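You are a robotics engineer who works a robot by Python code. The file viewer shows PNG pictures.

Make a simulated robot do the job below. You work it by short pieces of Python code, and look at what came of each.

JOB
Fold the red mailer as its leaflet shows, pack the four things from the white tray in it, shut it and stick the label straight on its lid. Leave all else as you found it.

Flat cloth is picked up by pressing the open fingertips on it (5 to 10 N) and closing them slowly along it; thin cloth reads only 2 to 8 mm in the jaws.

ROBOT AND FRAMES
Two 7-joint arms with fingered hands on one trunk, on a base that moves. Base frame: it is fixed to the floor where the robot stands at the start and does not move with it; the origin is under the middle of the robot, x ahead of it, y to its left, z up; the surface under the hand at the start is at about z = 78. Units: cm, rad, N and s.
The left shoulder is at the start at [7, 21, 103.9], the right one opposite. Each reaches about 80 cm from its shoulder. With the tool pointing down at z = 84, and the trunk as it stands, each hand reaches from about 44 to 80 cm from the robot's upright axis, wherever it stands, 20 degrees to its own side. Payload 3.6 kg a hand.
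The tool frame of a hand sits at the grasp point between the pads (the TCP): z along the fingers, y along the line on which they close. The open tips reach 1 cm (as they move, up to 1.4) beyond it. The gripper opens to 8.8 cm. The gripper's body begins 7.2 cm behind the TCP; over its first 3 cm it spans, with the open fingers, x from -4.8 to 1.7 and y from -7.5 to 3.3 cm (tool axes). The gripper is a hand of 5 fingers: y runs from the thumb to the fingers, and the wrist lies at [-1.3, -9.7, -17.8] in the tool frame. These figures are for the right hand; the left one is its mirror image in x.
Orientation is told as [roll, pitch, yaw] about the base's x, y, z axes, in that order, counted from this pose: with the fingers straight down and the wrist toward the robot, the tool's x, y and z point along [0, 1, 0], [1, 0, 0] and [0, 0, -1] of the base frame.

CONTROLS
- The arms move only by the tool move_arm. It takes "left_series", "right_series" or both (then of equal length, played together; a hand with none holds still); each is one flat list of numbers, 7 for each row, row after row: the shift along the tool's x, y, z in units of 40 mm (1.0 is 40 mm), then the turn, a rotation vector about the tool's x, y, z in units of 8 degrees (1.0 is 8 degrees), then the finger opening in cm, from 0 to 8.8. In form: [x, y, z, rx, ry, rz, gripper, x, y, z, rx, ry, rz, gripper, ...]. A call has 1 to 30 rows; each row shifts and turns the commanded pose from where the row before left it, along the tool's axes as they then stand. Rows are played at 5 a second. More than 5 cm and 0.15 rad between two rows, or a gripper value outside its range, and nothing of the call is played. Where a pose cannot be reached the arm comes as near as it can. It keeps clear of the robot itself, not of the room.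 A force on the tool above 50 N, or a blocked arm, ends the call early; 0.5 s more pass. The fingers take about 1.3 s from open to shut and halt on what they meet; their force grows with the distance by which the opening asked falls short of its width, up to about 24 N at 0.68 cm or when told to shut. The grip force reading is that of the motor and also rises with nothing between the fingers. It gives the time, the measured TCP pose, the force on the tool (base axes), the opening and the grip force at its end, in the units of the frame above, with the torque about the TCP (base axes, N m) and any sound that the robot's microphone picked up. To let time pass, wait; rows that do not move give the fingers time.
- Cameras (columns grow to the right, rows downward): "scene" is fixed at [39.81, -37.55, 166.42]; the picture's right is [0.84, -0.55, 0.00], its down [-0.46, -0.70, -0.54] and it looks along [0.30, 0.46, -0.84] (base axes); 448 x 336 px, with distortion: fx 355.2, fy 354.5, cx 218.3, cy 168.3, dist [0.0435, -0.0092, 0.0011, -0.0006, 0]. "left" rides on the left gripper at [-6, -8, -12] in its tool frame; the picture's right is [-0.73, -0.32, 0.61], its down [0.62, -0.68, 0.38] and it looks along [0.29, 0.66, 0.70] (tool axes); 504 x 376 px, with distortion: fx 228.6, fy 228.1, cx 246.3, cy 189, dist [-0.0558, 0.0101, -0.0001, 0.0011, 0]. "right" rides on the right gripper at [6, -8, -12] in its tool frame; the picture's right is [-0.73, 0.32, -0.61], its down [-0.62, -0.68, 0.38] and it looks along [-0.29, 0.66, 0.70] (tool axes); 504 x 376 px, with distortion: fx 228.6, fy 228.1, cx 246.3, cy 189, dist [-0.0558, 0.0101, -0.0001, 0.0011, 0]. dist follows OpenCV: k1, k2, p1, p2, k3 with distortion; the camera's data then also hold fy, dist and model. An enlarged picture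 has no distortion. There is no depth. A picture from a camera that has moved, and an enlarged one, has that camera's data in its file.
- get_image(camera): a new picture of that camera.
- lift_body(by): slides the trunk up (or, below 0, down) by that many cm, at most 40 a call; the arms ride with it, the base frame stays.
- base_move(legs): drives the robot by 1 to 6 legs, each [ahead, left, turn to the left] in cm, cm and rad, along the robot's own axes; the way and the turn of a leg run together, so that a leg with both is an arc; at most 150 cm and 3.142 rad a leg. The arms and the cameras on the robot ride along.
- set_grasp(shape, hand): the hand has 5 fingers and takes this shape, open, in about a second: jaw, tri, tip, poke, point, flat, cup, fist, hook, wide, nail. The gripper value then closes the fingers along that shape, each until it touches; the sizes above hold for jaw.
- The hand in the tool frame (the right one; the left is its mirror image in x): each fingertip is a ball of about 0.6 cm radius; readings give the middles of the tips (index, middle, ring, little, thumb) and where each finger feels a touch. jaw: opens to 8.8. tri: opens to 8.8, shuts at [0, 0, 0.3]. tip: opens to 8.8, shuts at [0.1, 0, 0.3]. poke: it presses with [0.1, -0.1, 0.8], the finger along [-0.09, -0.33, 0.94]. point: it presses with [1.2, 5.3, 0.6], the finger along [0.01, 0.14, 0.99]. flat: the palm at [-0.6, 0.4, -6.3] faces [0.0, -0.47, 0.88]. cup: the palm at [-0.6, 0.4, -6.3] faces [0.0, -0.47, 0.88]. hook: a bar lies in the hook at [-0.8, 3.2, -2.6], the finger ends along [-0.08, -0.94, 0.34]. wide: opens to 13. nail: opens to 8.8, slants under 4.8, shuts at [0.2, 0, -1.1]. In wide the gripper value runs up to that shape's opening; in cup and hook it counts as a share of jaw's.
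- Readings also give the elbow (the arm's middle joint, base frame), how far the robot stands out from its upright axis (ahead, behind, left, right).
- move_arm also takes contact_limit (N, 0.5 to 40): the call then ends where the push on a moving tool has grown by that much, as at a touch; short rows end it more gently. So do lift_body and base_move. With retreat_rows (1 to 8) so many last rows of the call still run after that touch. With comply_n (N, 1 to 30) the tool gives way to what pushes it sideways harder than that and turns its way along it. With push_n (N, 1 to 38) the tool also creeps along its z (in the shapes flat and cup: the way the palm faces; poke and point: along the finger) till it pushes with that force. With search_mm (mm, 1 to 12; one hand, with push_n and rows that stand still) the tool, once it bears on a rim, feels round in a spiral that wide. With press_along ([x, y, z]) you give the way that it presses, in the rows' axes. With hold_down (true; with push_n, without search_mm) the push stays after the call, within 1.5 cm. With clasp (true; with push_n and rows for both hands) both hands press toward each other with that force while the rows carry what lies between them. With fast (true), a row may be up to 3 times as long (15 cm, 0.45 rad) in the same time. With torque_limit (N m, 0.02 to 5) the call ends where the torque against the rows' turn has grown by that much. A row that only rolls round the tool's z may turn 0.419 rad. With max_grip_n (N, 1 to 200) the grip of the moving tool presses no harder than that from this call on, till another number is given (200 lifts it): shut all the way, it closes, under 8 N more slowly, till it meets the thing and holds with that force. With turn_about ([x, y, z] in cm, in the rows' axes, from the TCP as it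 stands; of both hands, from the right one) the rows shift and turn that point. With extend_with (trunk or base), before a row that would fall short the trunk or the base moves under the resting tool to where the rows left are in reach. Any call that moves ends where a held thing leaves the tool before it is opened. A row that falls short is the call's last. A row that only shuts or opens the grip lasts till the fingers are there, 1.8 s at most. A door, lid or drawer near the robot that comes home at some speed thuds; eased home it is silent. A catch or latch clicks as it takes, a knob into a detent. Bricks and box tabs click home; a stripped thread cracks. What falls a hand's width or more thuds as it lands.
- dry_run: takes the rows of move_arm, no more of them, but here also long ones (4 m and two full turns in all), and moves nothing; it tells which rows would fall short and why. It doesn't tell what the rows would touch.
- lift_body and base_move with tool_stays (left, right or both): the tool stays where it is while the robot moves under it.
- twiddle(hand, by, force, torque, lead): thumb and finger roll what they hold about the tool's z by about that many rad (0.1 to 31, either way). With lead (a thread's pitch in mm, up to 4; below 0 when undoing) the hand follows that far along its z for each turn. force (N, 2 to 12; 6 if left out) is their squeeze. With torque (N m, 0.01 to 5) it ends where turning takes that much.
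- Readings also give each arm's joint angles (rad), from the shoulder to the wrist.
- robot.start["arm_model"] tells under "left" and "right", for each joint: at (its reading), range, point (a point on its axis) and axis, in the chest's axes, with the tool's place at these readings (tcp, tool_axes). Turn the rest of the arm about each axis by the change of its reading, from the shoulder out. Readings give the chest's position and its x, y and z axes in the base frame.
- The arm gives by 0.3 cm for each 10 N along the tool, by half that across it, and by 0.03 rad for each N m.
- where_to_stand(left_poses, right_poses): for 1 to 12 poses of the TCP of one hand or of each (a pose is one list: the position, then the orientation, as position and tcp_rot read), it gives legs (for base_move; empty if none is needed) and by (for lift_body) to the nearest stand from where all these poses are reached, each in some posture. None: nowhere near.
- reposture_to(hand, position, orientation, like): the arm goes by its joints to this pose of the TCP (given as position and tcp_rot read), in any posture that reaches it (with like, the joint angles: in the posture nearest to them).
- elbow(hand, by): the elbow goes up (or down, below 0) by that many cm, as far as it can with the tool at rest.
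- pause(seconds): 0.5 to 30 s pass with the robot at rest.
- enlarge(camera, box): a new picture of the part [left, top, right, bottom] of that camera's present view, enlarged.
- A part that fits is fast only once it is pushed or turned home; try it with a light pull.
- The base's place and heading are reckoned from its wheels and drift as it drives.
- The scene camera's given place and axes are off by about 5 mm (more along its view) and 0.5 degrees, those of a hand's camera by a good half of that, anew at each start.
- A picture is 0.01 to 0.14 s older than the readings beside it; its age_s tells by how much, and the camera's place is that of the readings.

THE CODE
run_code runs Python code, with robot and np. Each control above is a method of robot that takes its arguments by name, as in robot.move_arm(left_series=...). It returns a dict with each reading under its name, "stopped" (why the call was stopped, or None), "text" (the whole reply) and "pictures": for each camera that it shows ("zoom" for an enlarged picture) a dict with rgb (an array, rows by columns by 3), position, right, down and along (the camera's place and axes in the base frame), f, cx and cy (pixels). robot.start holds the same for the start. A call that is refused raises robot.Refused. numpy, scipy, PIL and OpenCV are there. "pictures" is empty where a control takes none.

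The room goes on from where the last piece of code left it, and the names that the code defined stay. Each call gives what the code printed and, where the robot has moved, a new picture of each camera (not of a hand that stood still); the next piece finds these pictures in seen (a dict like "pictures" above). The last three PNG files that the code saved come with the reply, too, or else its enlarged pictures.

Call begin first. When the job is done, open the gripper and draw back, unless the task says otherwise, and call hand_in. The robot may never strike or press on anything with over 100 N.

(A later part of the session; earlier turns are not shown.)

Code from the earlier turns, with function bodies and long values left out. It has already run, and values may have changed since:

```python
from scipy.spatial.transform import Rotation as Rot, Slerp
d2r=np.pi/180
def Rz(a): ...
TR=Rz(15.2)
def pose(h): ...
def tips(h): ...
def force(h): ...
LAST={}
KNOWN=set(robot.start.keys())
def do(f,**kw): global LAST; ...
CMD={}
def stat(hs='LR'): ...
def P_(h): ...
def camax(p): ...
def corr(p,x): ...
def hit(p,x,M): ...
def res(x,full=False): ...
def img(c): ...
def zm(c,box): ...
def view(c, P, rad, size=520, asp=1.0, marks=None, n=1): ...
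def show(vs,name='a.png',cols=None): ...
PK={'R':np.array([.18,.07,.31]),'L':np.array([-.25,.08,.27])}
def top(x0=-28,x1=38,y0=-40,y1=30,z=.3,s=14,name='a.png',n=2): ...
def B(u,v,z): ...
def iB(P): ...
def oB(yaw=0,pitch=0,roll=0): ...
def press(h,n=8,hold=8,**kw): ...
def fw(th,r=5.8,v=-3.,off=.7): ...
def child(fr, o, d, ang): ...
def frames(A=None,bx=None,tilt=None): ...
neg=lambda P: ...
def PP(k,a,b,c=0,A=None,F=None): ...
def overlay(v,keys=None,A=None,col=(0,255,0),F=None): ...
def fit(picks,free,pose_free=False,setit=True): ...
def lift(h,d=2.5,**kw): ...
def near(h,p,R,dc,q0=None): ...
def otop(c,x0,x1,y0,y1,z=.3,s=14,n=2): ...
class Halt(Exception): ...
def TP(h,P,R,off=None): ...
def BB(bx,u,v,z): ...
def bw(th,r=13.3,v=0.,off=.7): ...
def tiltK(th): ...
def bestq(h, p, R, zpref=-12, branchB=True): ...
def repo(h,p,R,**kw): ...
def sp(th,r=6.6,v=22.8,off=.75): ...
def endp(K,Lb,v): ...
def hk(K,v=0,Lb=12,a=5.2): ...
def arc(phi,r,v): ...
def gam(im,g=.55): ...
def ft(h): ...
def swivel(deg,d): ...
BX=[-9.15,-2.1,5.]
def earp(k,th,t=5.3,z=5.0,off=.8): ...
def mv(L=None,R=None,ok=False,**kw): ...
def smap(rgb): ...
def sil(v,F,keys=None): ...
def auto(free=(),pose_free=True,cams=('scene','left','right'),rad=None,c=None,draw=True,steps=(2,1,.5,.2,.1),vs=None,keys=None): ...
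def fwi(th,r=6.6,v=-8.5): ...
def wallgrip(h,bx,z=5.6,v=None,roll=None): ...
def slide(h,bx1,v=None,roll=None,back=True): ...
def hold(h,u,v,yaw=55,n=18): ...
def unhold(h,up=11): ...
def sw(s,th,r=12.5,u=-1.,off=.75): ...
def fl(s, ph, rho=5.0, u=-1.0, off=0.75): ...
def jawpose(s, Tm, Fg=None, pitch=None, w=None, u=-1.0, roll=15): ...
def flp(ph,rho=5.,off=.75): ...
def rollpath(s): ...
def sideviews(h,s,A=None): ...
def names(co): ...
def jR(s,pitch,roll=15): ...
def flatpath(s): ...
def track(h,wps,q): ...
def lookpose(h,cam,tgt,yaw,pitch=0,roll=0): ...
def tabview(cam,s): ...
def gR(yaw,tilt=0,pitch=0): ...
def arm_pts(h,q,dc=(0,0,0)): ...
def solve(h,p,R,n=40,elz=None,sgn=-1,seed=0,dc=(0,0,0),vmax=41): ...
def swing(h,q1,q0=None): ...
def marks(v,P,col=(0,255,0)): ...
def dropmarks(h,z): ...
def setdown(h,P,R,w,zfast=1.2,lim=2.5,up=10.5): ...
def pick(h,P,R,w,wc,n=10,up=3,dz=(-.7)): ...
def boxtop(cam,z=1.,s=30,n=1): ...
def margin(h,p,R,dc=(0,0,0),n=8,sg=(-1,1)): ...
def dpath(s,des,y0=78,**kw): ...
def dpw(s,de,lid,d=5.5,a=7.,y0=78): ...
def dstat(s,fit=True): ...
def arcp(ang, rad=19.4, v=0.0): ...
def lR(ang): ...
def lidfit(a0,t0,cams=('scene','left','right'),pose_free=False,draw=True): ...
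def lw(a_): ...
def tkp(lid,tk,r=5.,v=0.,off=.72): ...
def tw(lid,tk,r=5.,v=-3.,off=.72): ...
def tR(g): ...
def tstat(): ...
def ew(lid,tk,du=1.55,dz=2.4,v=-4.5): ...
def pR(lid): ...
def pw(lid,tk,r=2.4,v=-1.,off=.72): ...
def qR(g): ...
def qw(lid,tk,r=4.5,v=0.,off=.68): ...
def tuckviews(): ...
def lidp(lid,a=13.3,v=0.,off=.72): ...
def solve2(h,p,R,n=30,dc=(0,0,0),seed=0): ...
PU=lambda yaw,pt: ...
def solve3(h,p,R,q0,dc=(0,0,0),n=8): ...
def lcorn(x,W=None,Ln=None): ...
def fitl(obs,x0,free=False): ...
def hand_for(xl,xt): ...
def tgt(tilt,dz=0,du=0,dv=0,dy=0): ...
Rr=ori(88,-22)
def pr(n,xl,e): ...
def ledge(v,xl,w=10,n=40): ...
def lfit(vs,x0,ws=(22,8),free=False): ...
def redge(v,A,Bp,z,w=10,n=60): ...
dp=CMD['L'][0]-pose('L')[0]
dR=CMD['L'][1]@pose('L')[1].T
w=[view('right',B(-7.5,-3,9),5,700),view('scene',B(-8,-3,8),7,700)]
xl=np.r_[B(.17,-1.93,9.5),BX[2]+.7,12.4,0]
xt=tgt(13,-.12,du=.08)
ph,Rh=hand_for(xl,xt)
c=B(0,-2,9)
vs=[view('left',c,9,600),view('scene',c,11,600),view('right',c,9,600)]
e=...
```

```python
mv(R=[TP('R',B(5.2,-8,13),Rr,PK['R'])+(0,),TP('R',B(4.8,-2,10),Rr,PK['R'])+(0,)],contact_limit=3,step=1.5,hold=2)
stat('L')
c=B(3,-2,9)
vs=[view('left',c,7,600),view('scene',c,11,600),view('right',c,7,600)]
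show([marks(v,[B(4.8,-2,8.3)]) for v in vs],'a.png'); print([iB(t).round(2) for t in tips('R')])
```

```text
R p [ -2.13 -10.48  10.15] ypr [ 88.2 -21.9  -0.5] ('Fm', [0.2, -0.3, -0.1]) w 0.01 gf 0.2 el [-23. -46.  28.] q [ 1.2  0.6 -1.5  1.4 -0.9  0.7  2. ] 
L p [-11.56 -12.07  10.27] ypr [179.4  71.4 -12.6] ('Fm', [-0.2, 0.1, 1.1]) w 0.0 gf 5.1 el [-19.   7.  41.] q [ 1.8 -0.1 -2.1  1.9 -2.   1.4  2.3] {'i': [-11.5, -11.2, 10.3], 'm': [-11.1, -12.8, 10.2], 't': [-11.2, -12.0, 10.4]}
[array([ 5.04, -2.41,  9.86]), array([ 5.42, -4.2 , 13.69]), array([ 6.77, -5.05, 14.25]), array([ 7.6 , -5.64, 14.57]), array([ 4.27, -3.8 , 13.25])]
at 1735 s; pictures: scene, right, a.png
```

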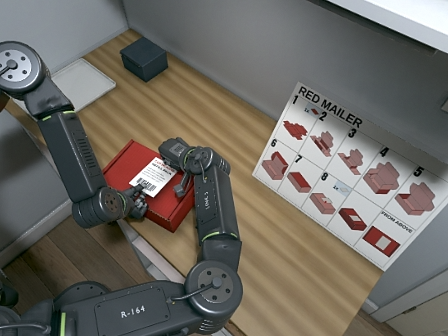

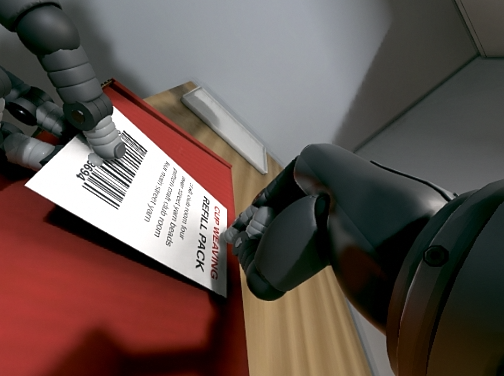

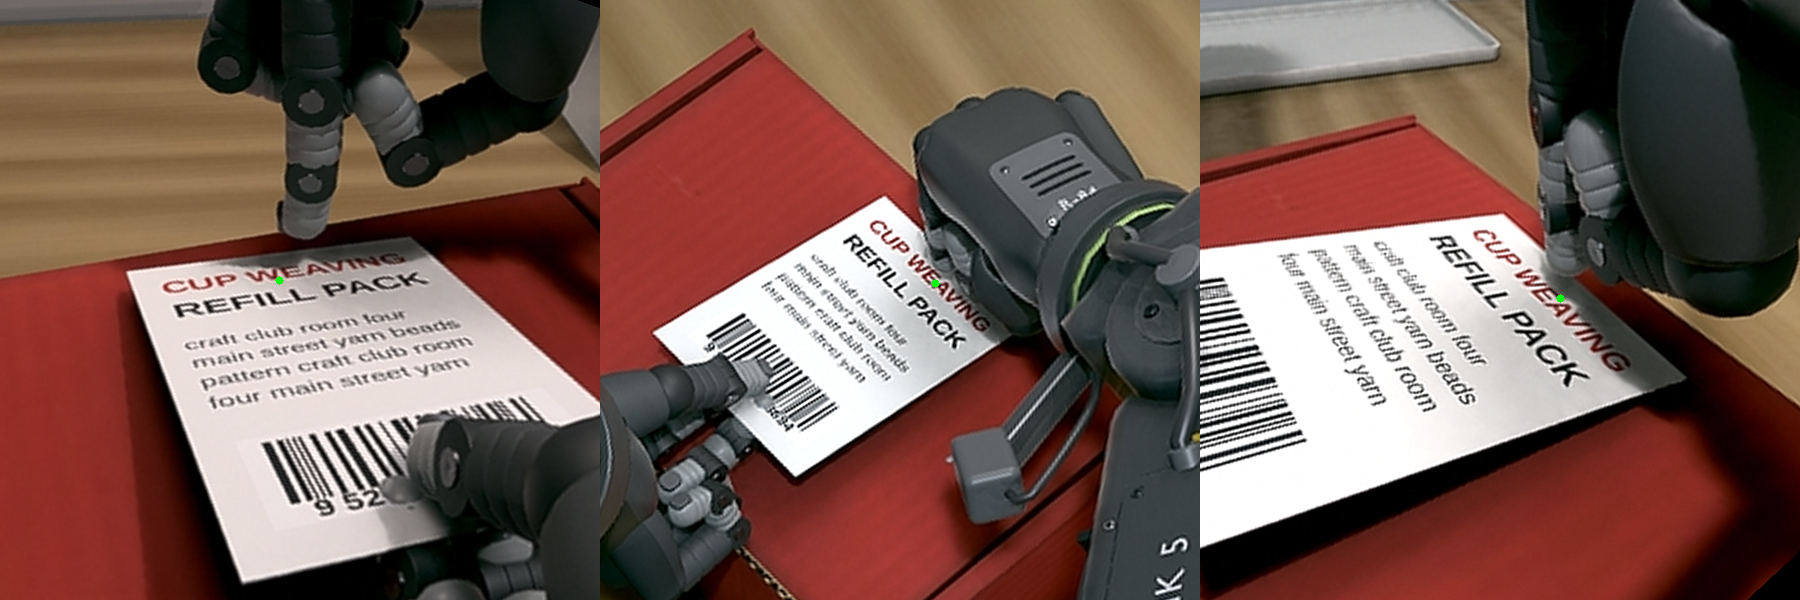

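```python
p0=P_('R')+Rz(BX[2])@[-.2,.35,0]
mv(R=[(p0-[0,0,.4],Rr,0),(p0-[0,0,1.9],Rr,0)],contact_limit=1.5,step=.2,hold=2,ok=True)
do(robot.pause,seconds=.5); stat()
c=B(1,-2,9)
vs=[view('left',c,8,600),view('scene',c,11,600),view('right',c,8,600)]
for n,v in (('L',vs[:1]),('S',vs[1:2]),('R',vs[2:])):
    y,e=lfit(v,xt); pr(n,y,e); print('   far',[iB(c).round(2) for c in lcorn(y)[2:]])
show(vs,'a.png'); print([iB(t).round(2) for t in tips('R')][0])
```

```text
+ {'stopped in row 11 (right hand)': "the force on the tool changed by as much as was asked; the commanded pose now lies on the row's line, as far along as the tool got"}
  STOP: stopped in row 11 (right hand): the force on the tool changed by as much as was asked; the commanded pose now lies on the row's line, as far along as the tool got
R p [ -2.46 -10.34   8.77] ypr [ 88.2 -21.9  -0.5] ('F', [-0.3, -0.6, 1.0]) w 0.01 gf 0.1 el [-23. -46.  28.] q [ 1.2  0.6 -1.5  1.4 -0.9  0.7  1.9] {'i': [-2.7, -10.1, 8.1]}
L p [-11.58 -12.06  10.26] ypr [179.4  71.4 -12.7] ('Fm', [-0.5, -0.0, 0.1]) w 0.0 gf 5.4 el [-19.   7.  41.] q [ 1.8 -0.1 -2.1  1.9 -2.   1.4  2.3] {'i': [-11.4, -11.2, 10.2], 'm': [-11.1, -12.7, 10.2], 't': [-11.3, -11.9, 10.2]}
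R p [ -2.46 -10.34   8.77] ypr [ 88.2 -21.9  -0.5] ('Fm', [0.0, 0.2, 0.8]) w 0.01 gf 0.0 el [-23. -46.  28.] q [ 1.2  0.6 -1.5  1.4 -0.9  0.7  1.9] {'i': [-2.7, -10.0, 8.0]}
L box [ 0.03 -2.15  9.4 ] dyaw 1.0 tilt 14.1 roll 0.1 [] err 0.00
   far [array([ 5.64, -5.86,  8.  ]), array([5.5 , 1.76, 8.01])]
S box [ 0.09 -1.99  9.79] dyaw 0.8 tilt 14.8 roll 0.0 [] err 0.00
   far [array([ 5.66, -5.72,  8.32]), array([5.56, 1.9 , 8.33])]
R box [ -6.29 -11.66  16.77] dyaw 3.0 tilt 15.4 roll -15.5 [] err 0.00
   far [array([ -0.33, -15.03,  16.23]), array([-1.25, -7.72, 14.27])]
[ 4.73 -1.81  8.61]
at 1739 s; pictures: scene, right, a.png
```

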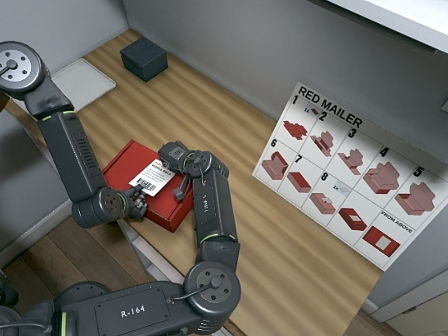

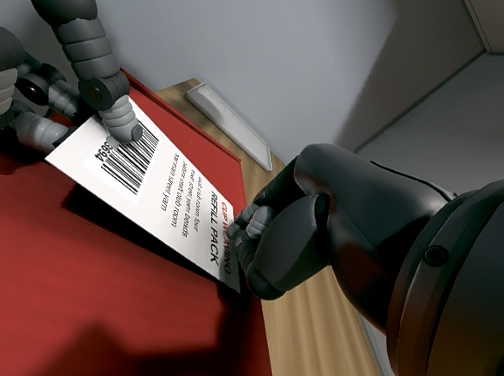

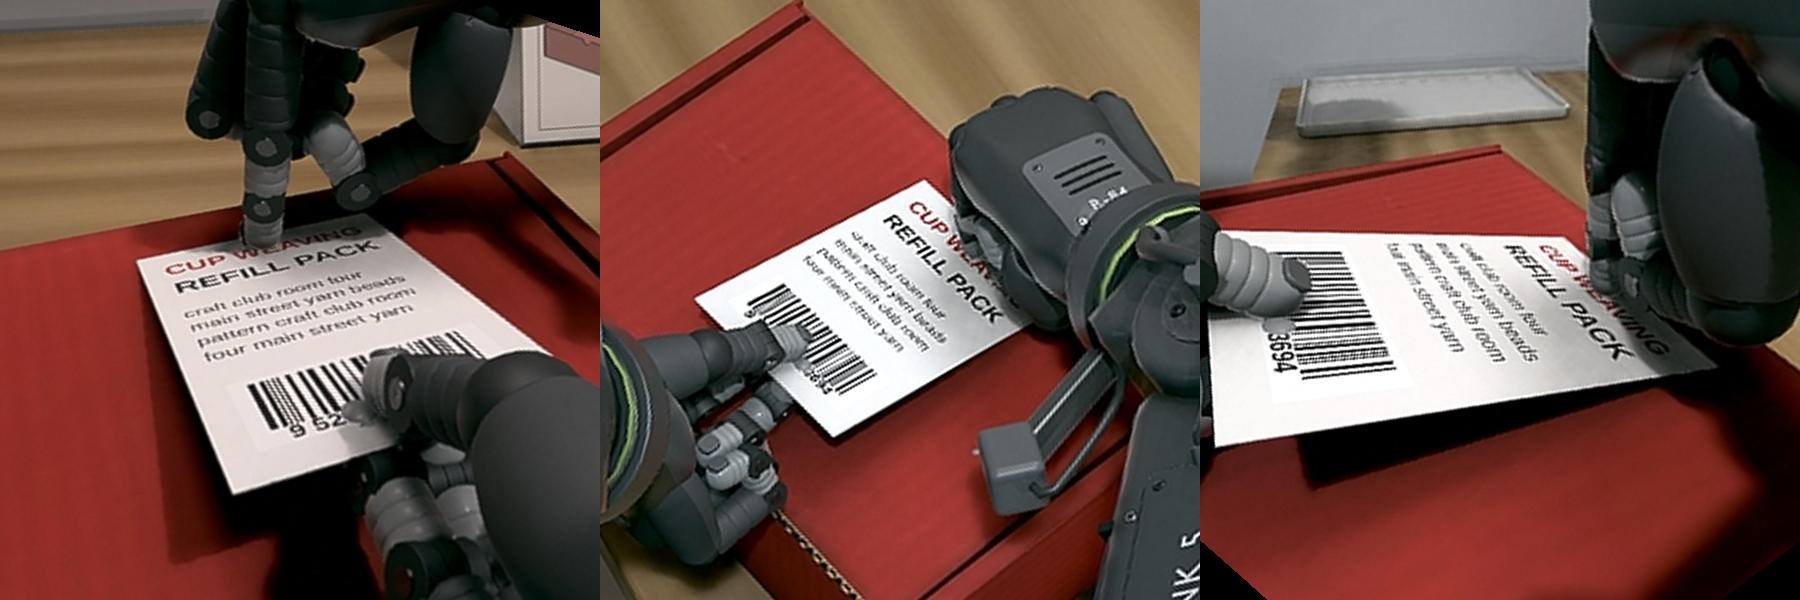

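```python
pL,RL=pose('L'); piv=B(4.75,-1.95,8); D=Rz(-.9)
mv(L=[(piv+D@(pL-piv)+[0,0,.12],D@RL,0)],contact_limit=4,step=.2,rstep=.4,hold=3,ok=True)
vs=[view('left',c,8,600),view('scene',c,11,600)]
for n,v in (('L',vs[:1]),('S',vs[1:2])):
    y,e=lfit(v,xt); pr(n,y,e); print('   far',[iB(c_).round(2) for c_ in lcorn(y)[2:]])
for v in [view('left',B(2,0,8),16,900),view('scene',B(0,0,8),16,900)]:
    E=redge(v,B(7.63,-10.5,7.85),B(7.63,10.5,7.85),7.85,w=16)
    k=np.polyfit(E[:,1],E[:,0],1); print(len(E),'u0 %.2f'%k[1],'yaw %.2f'%(-np.degrees(np.arctan(k[0]))))
stat()
```

```text
L p [-11.62 -11.75  10.6 ] ypr [178.9  71.4 -12.7] ('Fm', [-0.8, -0.3, 0.1]) w 0.0 gf 4.5 el [-19.   7.  42.] q [ 1.8 -0.1 -2.1  1.9 -2.1  1.4  2.3] {'i': [-11.4, -10.9, 10.6], 'm': [-11.2, -12.4, 10.6], 't': [-11.3, -11.7, 10.5]}
L box [ 0.09 -2.06  9.4 ] dyaw -0.2 tilt 15.2 roll 0.2 [] err 0.00
   far [array([ 5.59, -5.88,  7.89]), array([5.62, 1.74, 7.91])]
S box [ 0.12 -1.89  9.89] dyaw -0.4 tilt 15.8 roll 0.1 [] err 0.00
   far [array([ 5.58, -5.74,  8.32]), array([5.65, 1.88, 8.34])]
45 u0 7.38 yaw -0.69
20 u0 7.78 yaw 0.47
L p [-11.62 -11.75  10.6 ] ypr [178.9  71.4 -12.7] ('Fm', [-0.8, -0.3, 0.1]) w 0.0 gf 4.5 el [-19.   7.  42.] q [ 1.8 -0.1 -2.1  1.9 -2.1  1.4  2.3] {'i': [-11.4, -10.9, 10.6], 'm': [-11.2, -12.4, 10.6], 't': [-11.3, -11.7, 10.5]}
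R p [ -2.46 -10.31   8.8 ] ypr [ 88.2 -21.9  -0.5] ('Fm', [0.2, 0.1, 1.0]) w 0.01 gf 0.1 el [-23. -45.  28.] q [ 1.2  0.6 -1.5  1.4 -0.9  0.7  1.9] {'i': [-2.8, -9.8, 8.1]}
at 1741 s; pictures: scene, 1943_zoom.png, 1945_zoom.png, 1947_zoom.png
```

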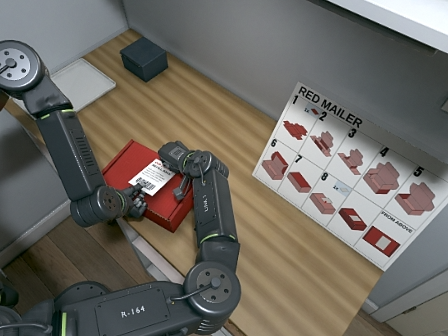

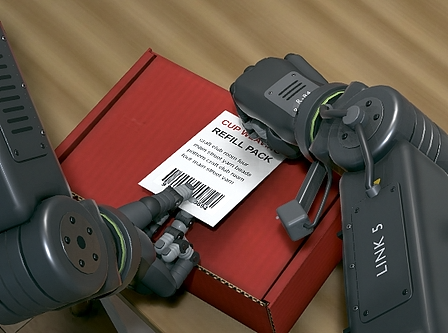

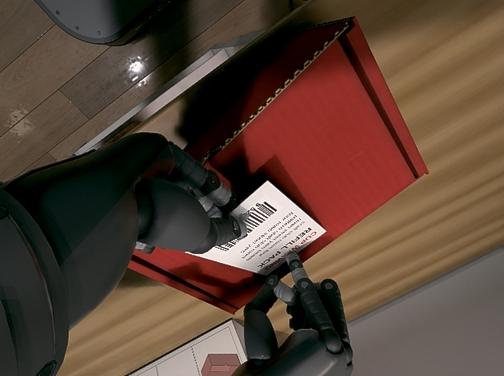

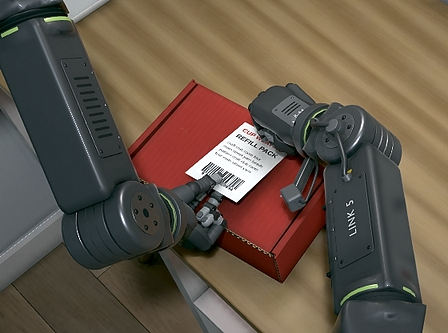

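```python
press('R',3,hold=6,hold_down=True,ok=True)
pL,RL=CMD['L']; up=-RL[:,1]
mv(L=[(pL+up*.2,RL,.5),(pL+up*.45,RL,1.0)],contact_limit=5,step=.2,hold=3,ok=True)
stat()
vs=[view('left',c,8,600),view('scene',c,11,600),view('right',B(-2,-2,9),8,600)]
for n,v in (('L',vs[:1]),('S',vs[1:2])):
    y,e=lfit(v,xt); pr(n,y,e); print('   far',[iB(c_).round(2) for c_ in lcorn(y)[2:]])
show(vs,'a.png'); print([iB(t).round(2) for t in tips('L')])
```

```text
+ {'right_still pressing with': 3}
R p [ -2.44 -10.29   8.75] ypr [ 88.1 -22.   -0.5] ('Fm', [0.6, 0.2, 2.3]) w 0.01 gf 0.1 el [-23. -45.  27.] q [ 1.2  0.6 -1.5  1.4 -0.9  0.7  1.9] {'i': [-2.8, -10.0, 8.1]}
  + {'right_still pressing with': 3}
L p [-11.61 -11.87  10.91] ypr [178.9  71.2 -12.7] ('Fm', [0.0, 0.1, 0.4]) w 1.25 gf 0.0 el [-19.   7.  42.] q [ 1.8 -0.1 -2.1  1.9 -2.   1.4  2.3] {'m': [-14.9, -13.1, 7.6]}
L p [-11.61 -11.87  10.91] ypr [178.9  71.2 -12.7] ('Fm', [0.0, 0.1, 0.4]) w 1.25 gf 0.0 el [-19.   7.  42.] q [ 1.8 -0.1 -2.1  1.9 -2.   1.4  2.3] {'m': [-14.9, -13.1, 7.6]}
R p [ -2.45 -10.32   8.73] ypr [ 88.1 -21.9  -0.4] ('Fm', [0.4, 0.1, 2.4]) w 0.01 gf 0.1 el [-23. -45.  27.] q [ 1.2  0.6 -1.5  1.4 -0.9  0.7  1.9] {'i': [-2.8, -10.0, 8.1]}
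L box [ 0.19 -2.05  9.4 ] dyaw -0.2 tilt 14.3 roll 0.1 [] err 0.00
   far [array([ 5.71, -5.88,  7.97]), array([5.74, 1.74, 7.99])]
S box [ 0.26 -1.65  9.34] dyaw -0.6 tilt 14.9 roll 0.7 [] err 0.01
   far [array([ 5.73, -5.52,  7.83]), array([5.83, 2.1 , 7.92])]
[array([-4.42, -1.13,  9.9 ]), array([-4.45, -2.56,  9.81]), array([-8.65, -4.21, 12.81]), array([-9.26, -5.16, 12.93]), array([-3.8 , -1.95, 12.03])]
at 1744 s; pictures: scene, left, a.png
```

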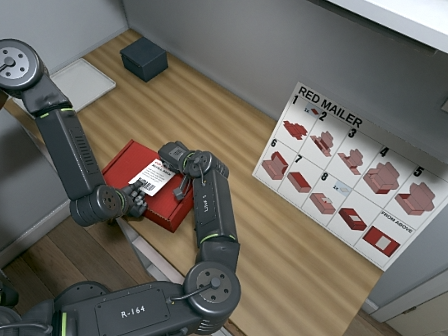

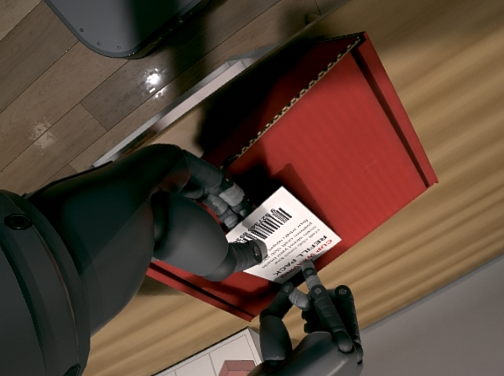

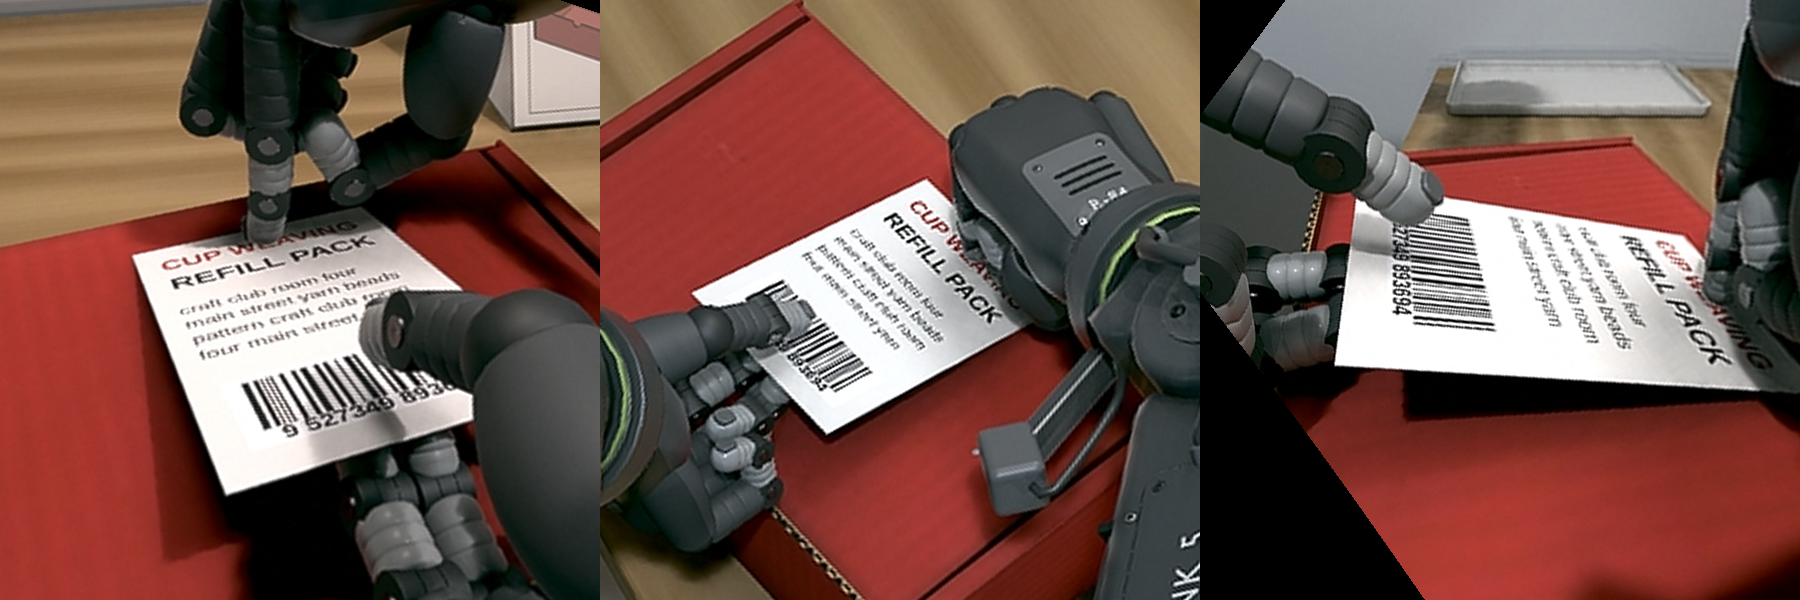

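```python
pL,RL=CMD['L']; bk=Rz(BX[2])@np.array([-1.,0,0])
mv(L=[(pL+bk*.4+[0,0,.12],RL,1.0),(pL+bk*1.3+[0,0,.05],RL,1.0)],contact_limit=3,step=.2,hold=2,ok=True)
vs=[view('left',c,8,600),view('right',B(-2,-2,9),8,600)]
y,e=lfit(vs[:1],xt); pr('L',y,e); print('   far',[iB(c_).round(2) for c_ in lcorn(y)[2:]])
show(vs,'a.png'); stat('R')
```

```text
+ {'right_still pressing with': 3}
L p [-12.9  -12.14  10.97] ypr [179.3  71.6 -11.9] ('Fm', [-0.3, -0.2, -0.1]) w 1.17 gf 0.0 el [-19.   6.  42.] q [ 1.8 -0.1 -2.1  2.  -2.   1.4  2.3] 
L box [ 0.08 -2.06  9.19] dyaw -0.4 tilt 12.5 roll 0.1 [] err 0.00
   far [array([ 5.63, -5.91,  7.95]), array([5.69, 1.71, 7.96])]
R p [ -2.27 -10.23   8.56] ypr [ 88.2 -22.   -0.3] ('Fm', [0.3, -0.2, 2.8]) w 0.01 gf 0.1 el [-23. -45.  27.] q [ 1.2  0.6 -1.5  1.4 -0.9  0.7  1.9] {'i': [-2.5, -9.6, 7.9]}
at 1747 s; pictures: scene, left, a.png
```

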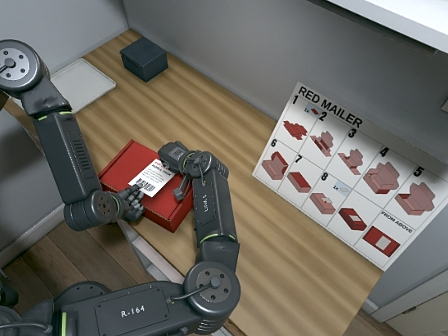

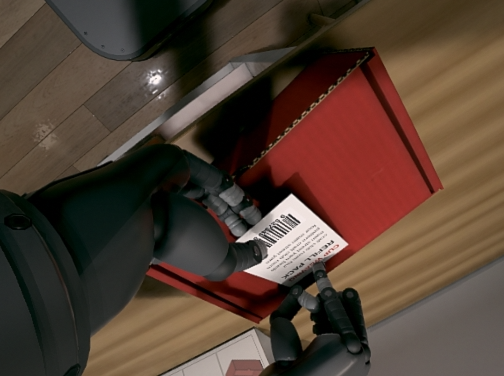

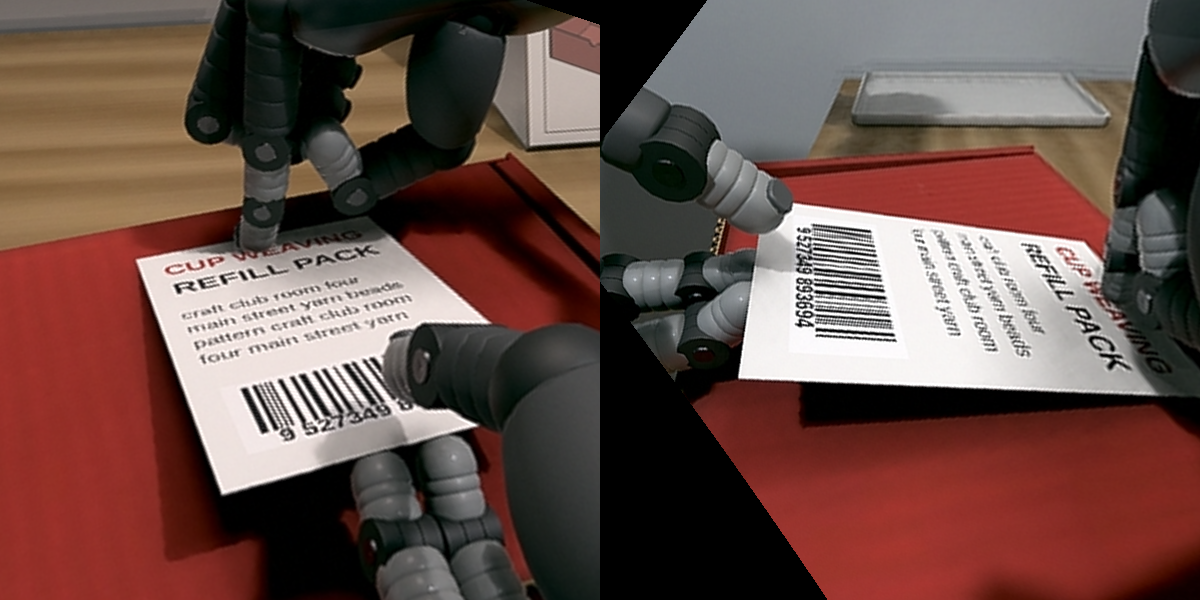

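```python
pL,RL=CMD['L']
mv(L=[(pL+bk*.8+[0,0,-.3],RL,1.0),(pL+bk*2.2+[0,0,-.3],RL,1.0)],contact_limit=3,step=.2,hold=2,ok=True)
vs=[view('left',c,8,600),view('scene',c,11,600),view('right',B(-1,-2,8),8,600)]
xf=tgt(-1.5,0,du=.0)
for n,v in (('L',vs[:1]),('S',vs[1:2])):
    y,e=lfit(v,xf); pr(n,y,e); print('   far',[iB(c_).round(2) for c_ in lcorn(y)[2:]])
show(vs,'a.png'); stat('R'); print(LAST['text'][:300])
```

```text
+ {'right_still pressing with': 3}
L p [-14.91 -12.5   10.58] ypr [179.3  71.6 -11.9] ('Fm', [0.3, -0.3, -0.2]) w 1.17 gf 0.1 el [-20.   5.  43.] q [ 1.8 -0.1 -2.1  2.  -2.   1.4  2.4] 
L box [-0.12 -2.12  7.78] dyaw -0.1 tilt -2.0 roll -0.2 [] err 0.00
   far [array([ 5.58, -5.95,  7.99]), array([5.6 , 1.67, 7.97])]
S box [-0.23 -1.94  8.26] dyaw -0.2 tilt -1.1 roll -0.2 [] err 0.00
   far [array([ 5.47, -5.77,  8.38]), array([5.5 , 1.85, 8.36])]
R p [ -2.4  -10.35   8.43] ypr [ 88.2 -22.   -0.3] ('Fm', [-0.9, -0.2, 3.1]) w 0.01 gf 0.0 el [-23. -45.  27.] q [ 1.2  0.6 -1.5  1.4 -0.9  0.7  1.9] {'i': [-2.8, -9.5, 7.7]}
clock: 1750.0
left_position: [45.09, 9.63, 88.58]
left_tcp_rot: [-0.208, 1.249, -2.888]
left_ft_force: [0.6, -0.1, 0.2]
left_mean force: [0.33, -0.17, -0.21]
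left_ft_torque: [0.04, 0.0, -0.04]
left_width: 1.17
left_finger_force: 0.1
left_shape: tri
left_fingertips: [[-0.73, 1.02, 0.3], [0.65, 1.13,
at 1750 s; pictures: scene, left, a.png
```

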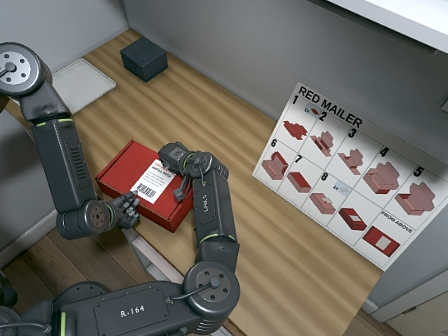

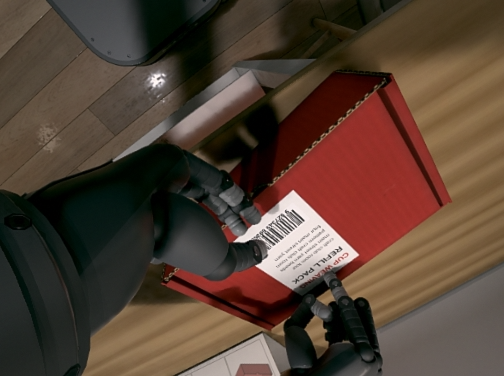

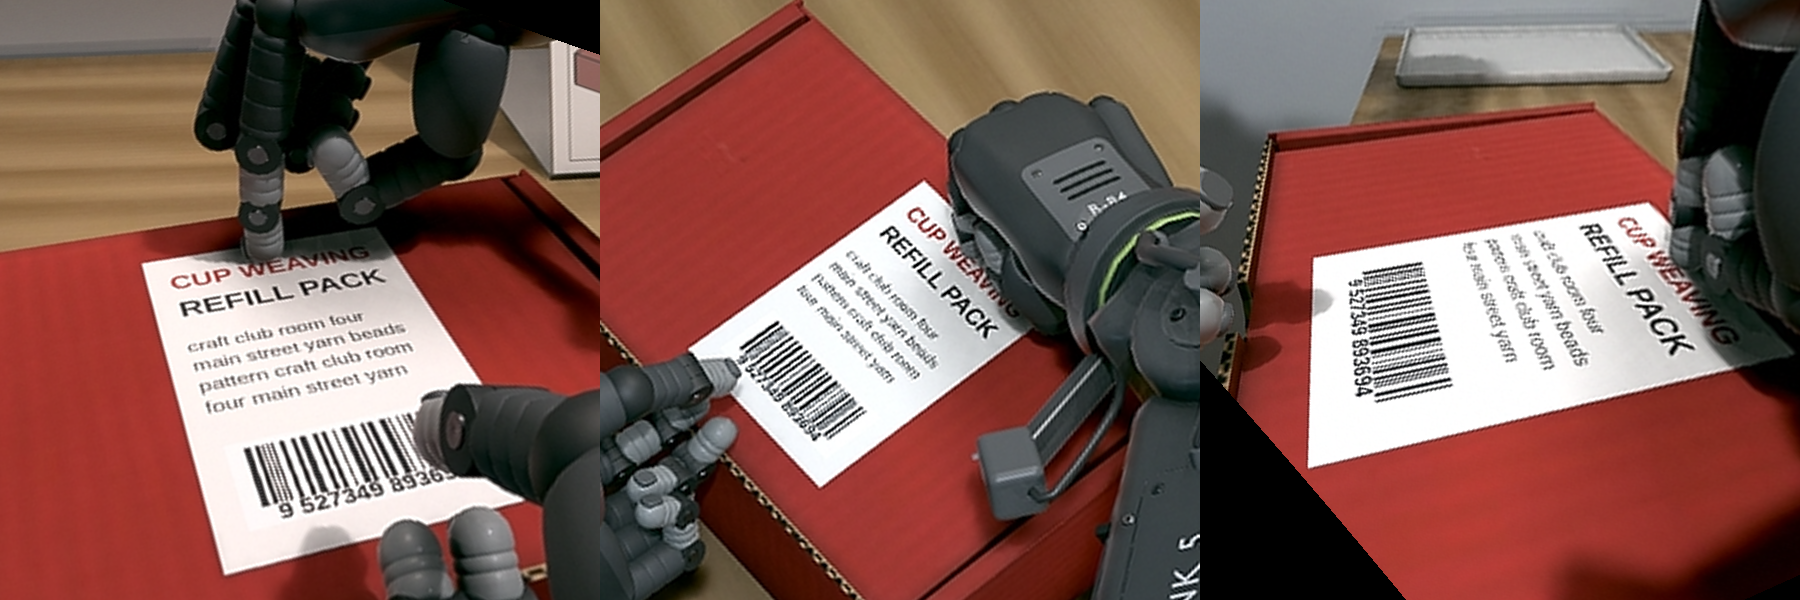

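```python
pL,RL=CMD['L']
mv(L=[(pL+bk*1+[0,0,2],RL,1.0),(pL+[0,6,7],RL,1.0),(np.array([-8,14,17.]),PU(0,-75),1.0)],contact_limit=5,step=2)
press('R',6,hold=8,ok=True)
print(LAST.get('sound'),[k for k in LAST if k not in KNOWN])
pR=P_('R'); mv(R=[(pR+[0,0,2],Rr,0)],step=.7,hold=1)
vs=[view('left',B(0,-2,8),12,600),view('scene',c,11,600),view('right',B(-1,-2,8),8,600)]
for n,v in (('L',vs[:1]),('S',vs[1:2])):
    y,e=lfit(v,xf); pr(n,y,e)
show(vs,'a.png')
```

```text
+ {'right_still pressing with': 3}
L p [-8.12 14.13 17.11] ypr [179.4  75.2  -0.6] ('F', [-0.4, 0.6, -0.3]) w 1.17 gf 0.0 el [-34.  37.  44.] q [ 2.1  1.1 -2.4  2.4 -2.4  1.1  1.6] 
R p [ -2.44 -10.2    8.31] ypr [ 88.1 -22.1  -0.3] ('Fm', [-1.1, -0.4, 5.5]) w 0.01 gf 0.1 el [-23. -45.  27.] q [ 1.2  0.6 -1.5  1.4 -0.9  0.7  1.9] {'i': [-2.7, -9.6, 7.8]}
None ['left_mean force', 'right_mean force', 'right_touch', "right joints allow a turn about the tool's z of"]
R p [ -2.35 -10.26  10.05] ypr [ 88.1 -21.8  -0.3] ('F', [0.1, -0.0, -0.2]) w 0.01 gf 0.0 el [-23. -46.  28.] q [ 1.2  0.6 -1.5  1.4 -0.9  0.7  2. ] 
L box [-9.07 26.52 25.57] dyaw 9.1 tilt -7.1 roll 28.6 [] err 0.01
S box [-0.14 -1.83  8.03] dyaw -0.3 tilt -1.5 roll 0.2 [] err 0.00
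at 1767 s; pictures: scene, right, left, a.png
```

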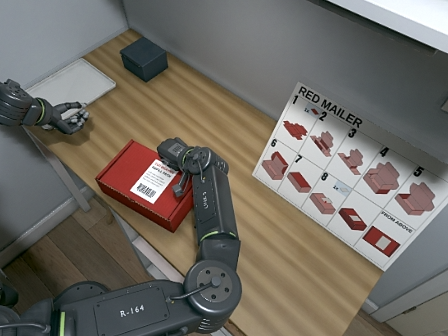

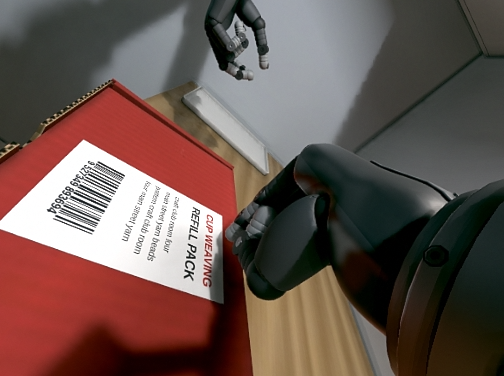

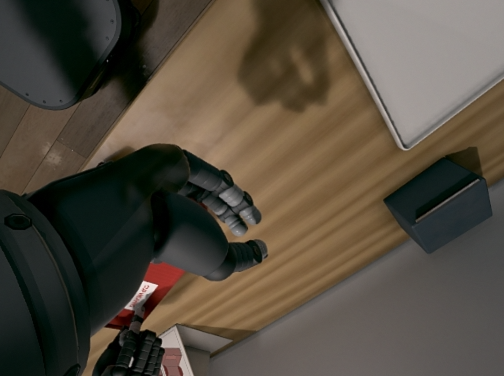

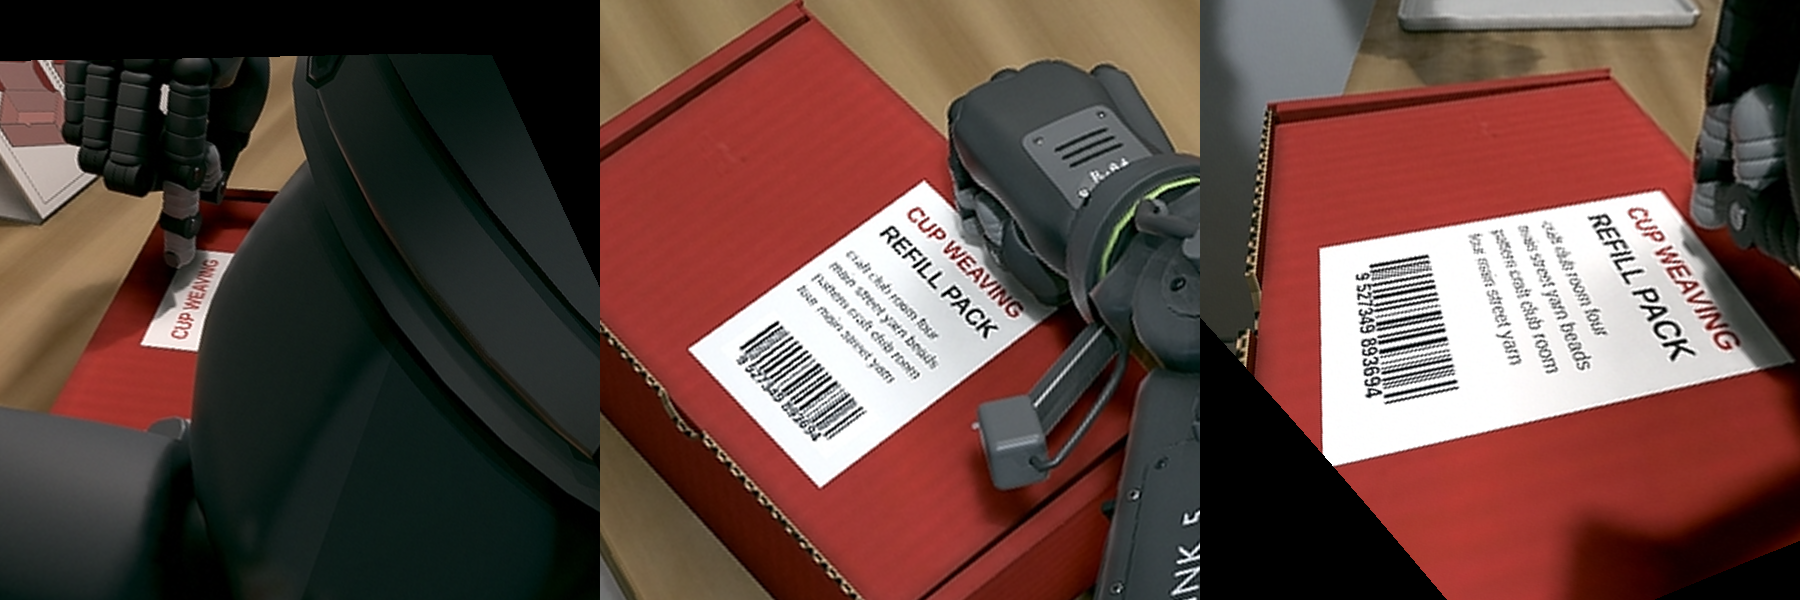

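```python
def dab(u,v,n=6,hold=6):
    zc=8.3-(5-u)*.03
    a=TP('R',B(u-.2,v+.2,zc+1.3),Rr,PK['R'])[0]
    mv(R=[(a,Rr,0)],contact_limit=3,step=1.5,quiet=True,hold=1)
    mv(R=[(a-[0,0,1.05],Rr,0)],contact_limit=3,step=.5,quiet=True,ok=True)
    press('R',n,hold=hold,quiet=True,ok=True)
    t=iB(tips('R')[0]); F=np.array(LAST['right_mean force'])@TR
    s=[l for l in LAST['text'].split('\n') if 'sound' in l or 'heard' in l]
    print((u,v),'tip',t.round(2),'F',F.round(1),force('R').round(1),s)
    mv(R=[(P_('R')+[0,0,1.5],Rr,0)],step=.7,quiet=True)
for u in (2.4,0,-2.4,-4.7): dab(u,-2,hold=10)
vs=[view('scene',B(0,0,7),14,700),view('right',B(-1,-2,8),9,700)]
y,e=lfit(vs[:1],xf); pr('S',y,e); show(vs)
```

```text
(2.4, -2) tip [ 2.14 -1.78  8.18] F [ 0.4 -0.6  5.1] [0.5 0.2 5.7] []
  off R [ 0.1   0.04 -0.44] 0.5
(0, -2) tip [-0.22 -1.87  8.01] F [ 0.  -0.5  5.2] [-0.7 -2.3  5.3] []
(-2.4, -2) tip [-2.62 -1.72  8.  ] F [-1.  -1.3  5.4] [-0.3 -1.7  5.3] []
(-4.7, -2) tip [-4.95 -1.75  7.92] F [-1.  -1.4  5.1] [-0.4 -1.6  5.2] []
S box [-0.2 -1.9  8.2] dyaw -0.3 tilt -1.4 roll 0.1 [] err 0.00
at 1792 s; pictures: scene, right, a.png
```

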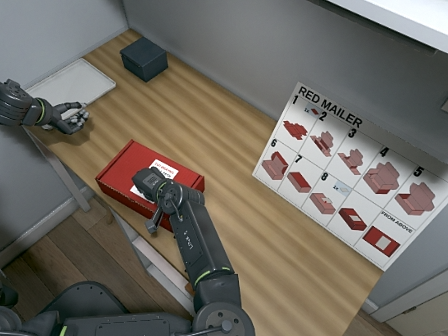

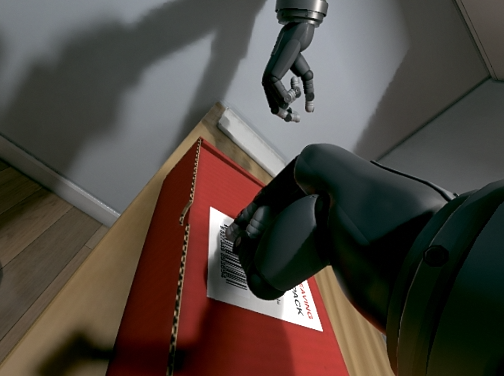

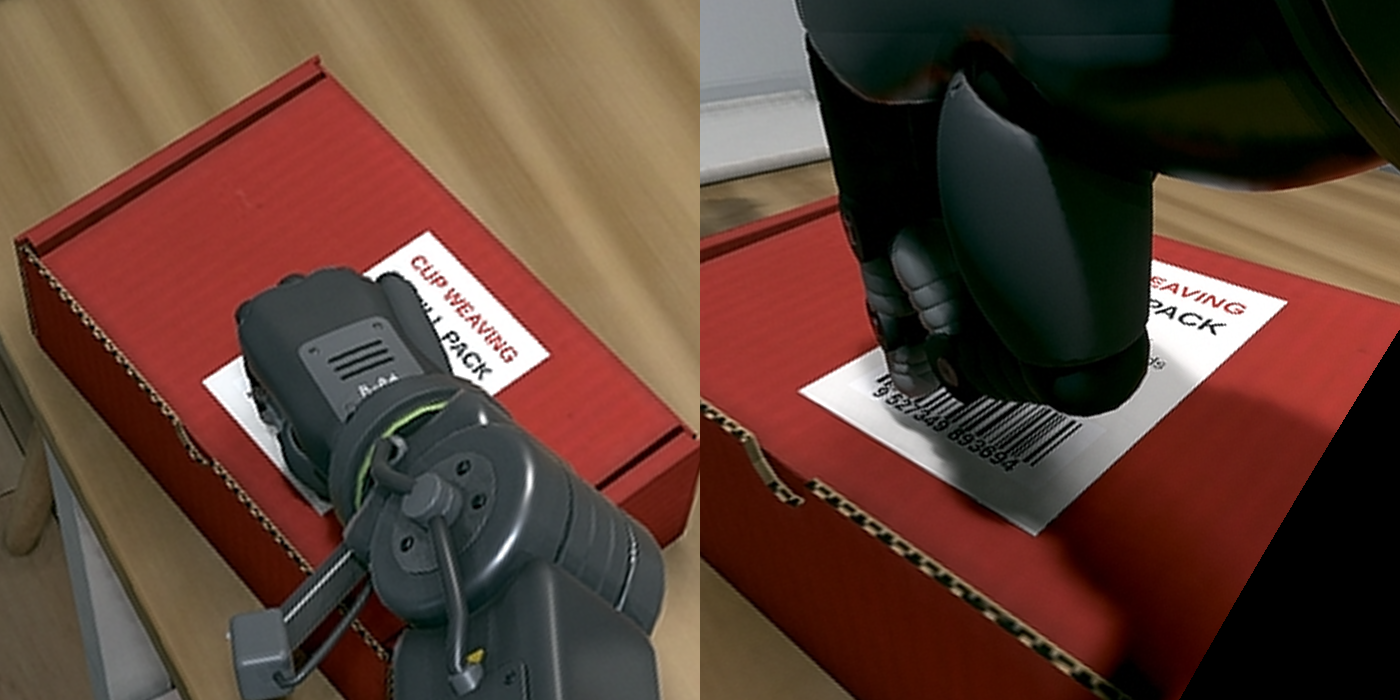

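```python
for u in (-4.6,-2.3,0.1,2.5,4.8): dab(u,0.55,n=7,hold=10)
for u in (4.8,2.5,0.1,-2.3,-4.6): dab(u,-5.05,n=7,hold=10)
mv(R=[(P_('R')+[0,0,3],Rr,0),TP('R',B(2,-16,14),Rr,PK['R'])+(0,)],contact_limit=5,hold=1)
vs=[view('scene',B(0,0,7),14,700),view('right',B(0,-2,8),9,700)]
y,e=lfit(vs[:1],xf); pr('S',y,e); y,e=lfit(vs[1:],xf); pr('R',y,e); show(vs)
```

```text
(-4.6, 0.55) tip [-4.7   0.8   7.96] F [-0.8 -0.7  6.3] [-1.1 -1.1  6.9] []
(-2.3, 0.55) tip [-2.57  0.65  8.12] F [ 0.3 -0.7  5.8] [ 0.9 -0.9  6.6] []
  off R [-0.01  0.05 -0.45] 0.1
(0.1, 0.55) tip [-0.1   0.76  7.96] F [ 0.3 -0.3  6.2] [0.2 0.1 8. ] []
(2.5, 0.55) tip [2.26 0.77 8.31] F [ 0.2 -0.4  6.1] [ 0.4 -0.   7.1] []
  off R [-0.18 -0.14 -0.43] 0.5
(4.8, 0.55) tip [4.55 0.78 8.18] F [-0.9 -2.1  6. ] [-1.3 -2.4  7.4] []
(4.8, -5.05) tip [ 4.66 -4.95  8.26] F [ 0.  -0.5  6.1] [-1.  -0.8  8.4] []
(2.5, -5.05) tip [ 2.3  -4.94  8.32] F [-0.3 -1.   6.3] [-1.2 -0.9  7. ] []
(0.1, -5.05) tip [-0.16 -4.92  8.32] F [-0.2  0.4  6.4] [-0.3  2.5  8.5] []
  off R [-0.03 -0.29 -0.38] 0.2
(-2.3, -5.05) tip [-2.56 -4.97  7.87] F [-0.4  0.9  6. ] [-0.6  0.4  5.9] []
(-4.6, -5.05) tip [-4.76 -4.71  7.83] F [-1.  -0.8  6.1] [-0.4 -0.8  9.7] []
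R p [ -2.53 -24.37  14.14] ypr [ 88.  -21.9   0.1] ('F', [0.1, -1.1, 0.0]) w 0.01 gf 0.1 el [-28. -53.  31.] q [ 1.2  0.9 -1.4  1.5 -0.8  1.   1.8] 
S box [-0.2  -1.89  8.2 ] dyaw -0.3 tilt -1.5 roll 0.1 [] err 0.00
R box [-0.18 -1.75  7.52] dyaw -0.3 tilt -1.7 roll 0.2 [] err 0.01
at 1865 s; pictures: scene, right, a.png
```

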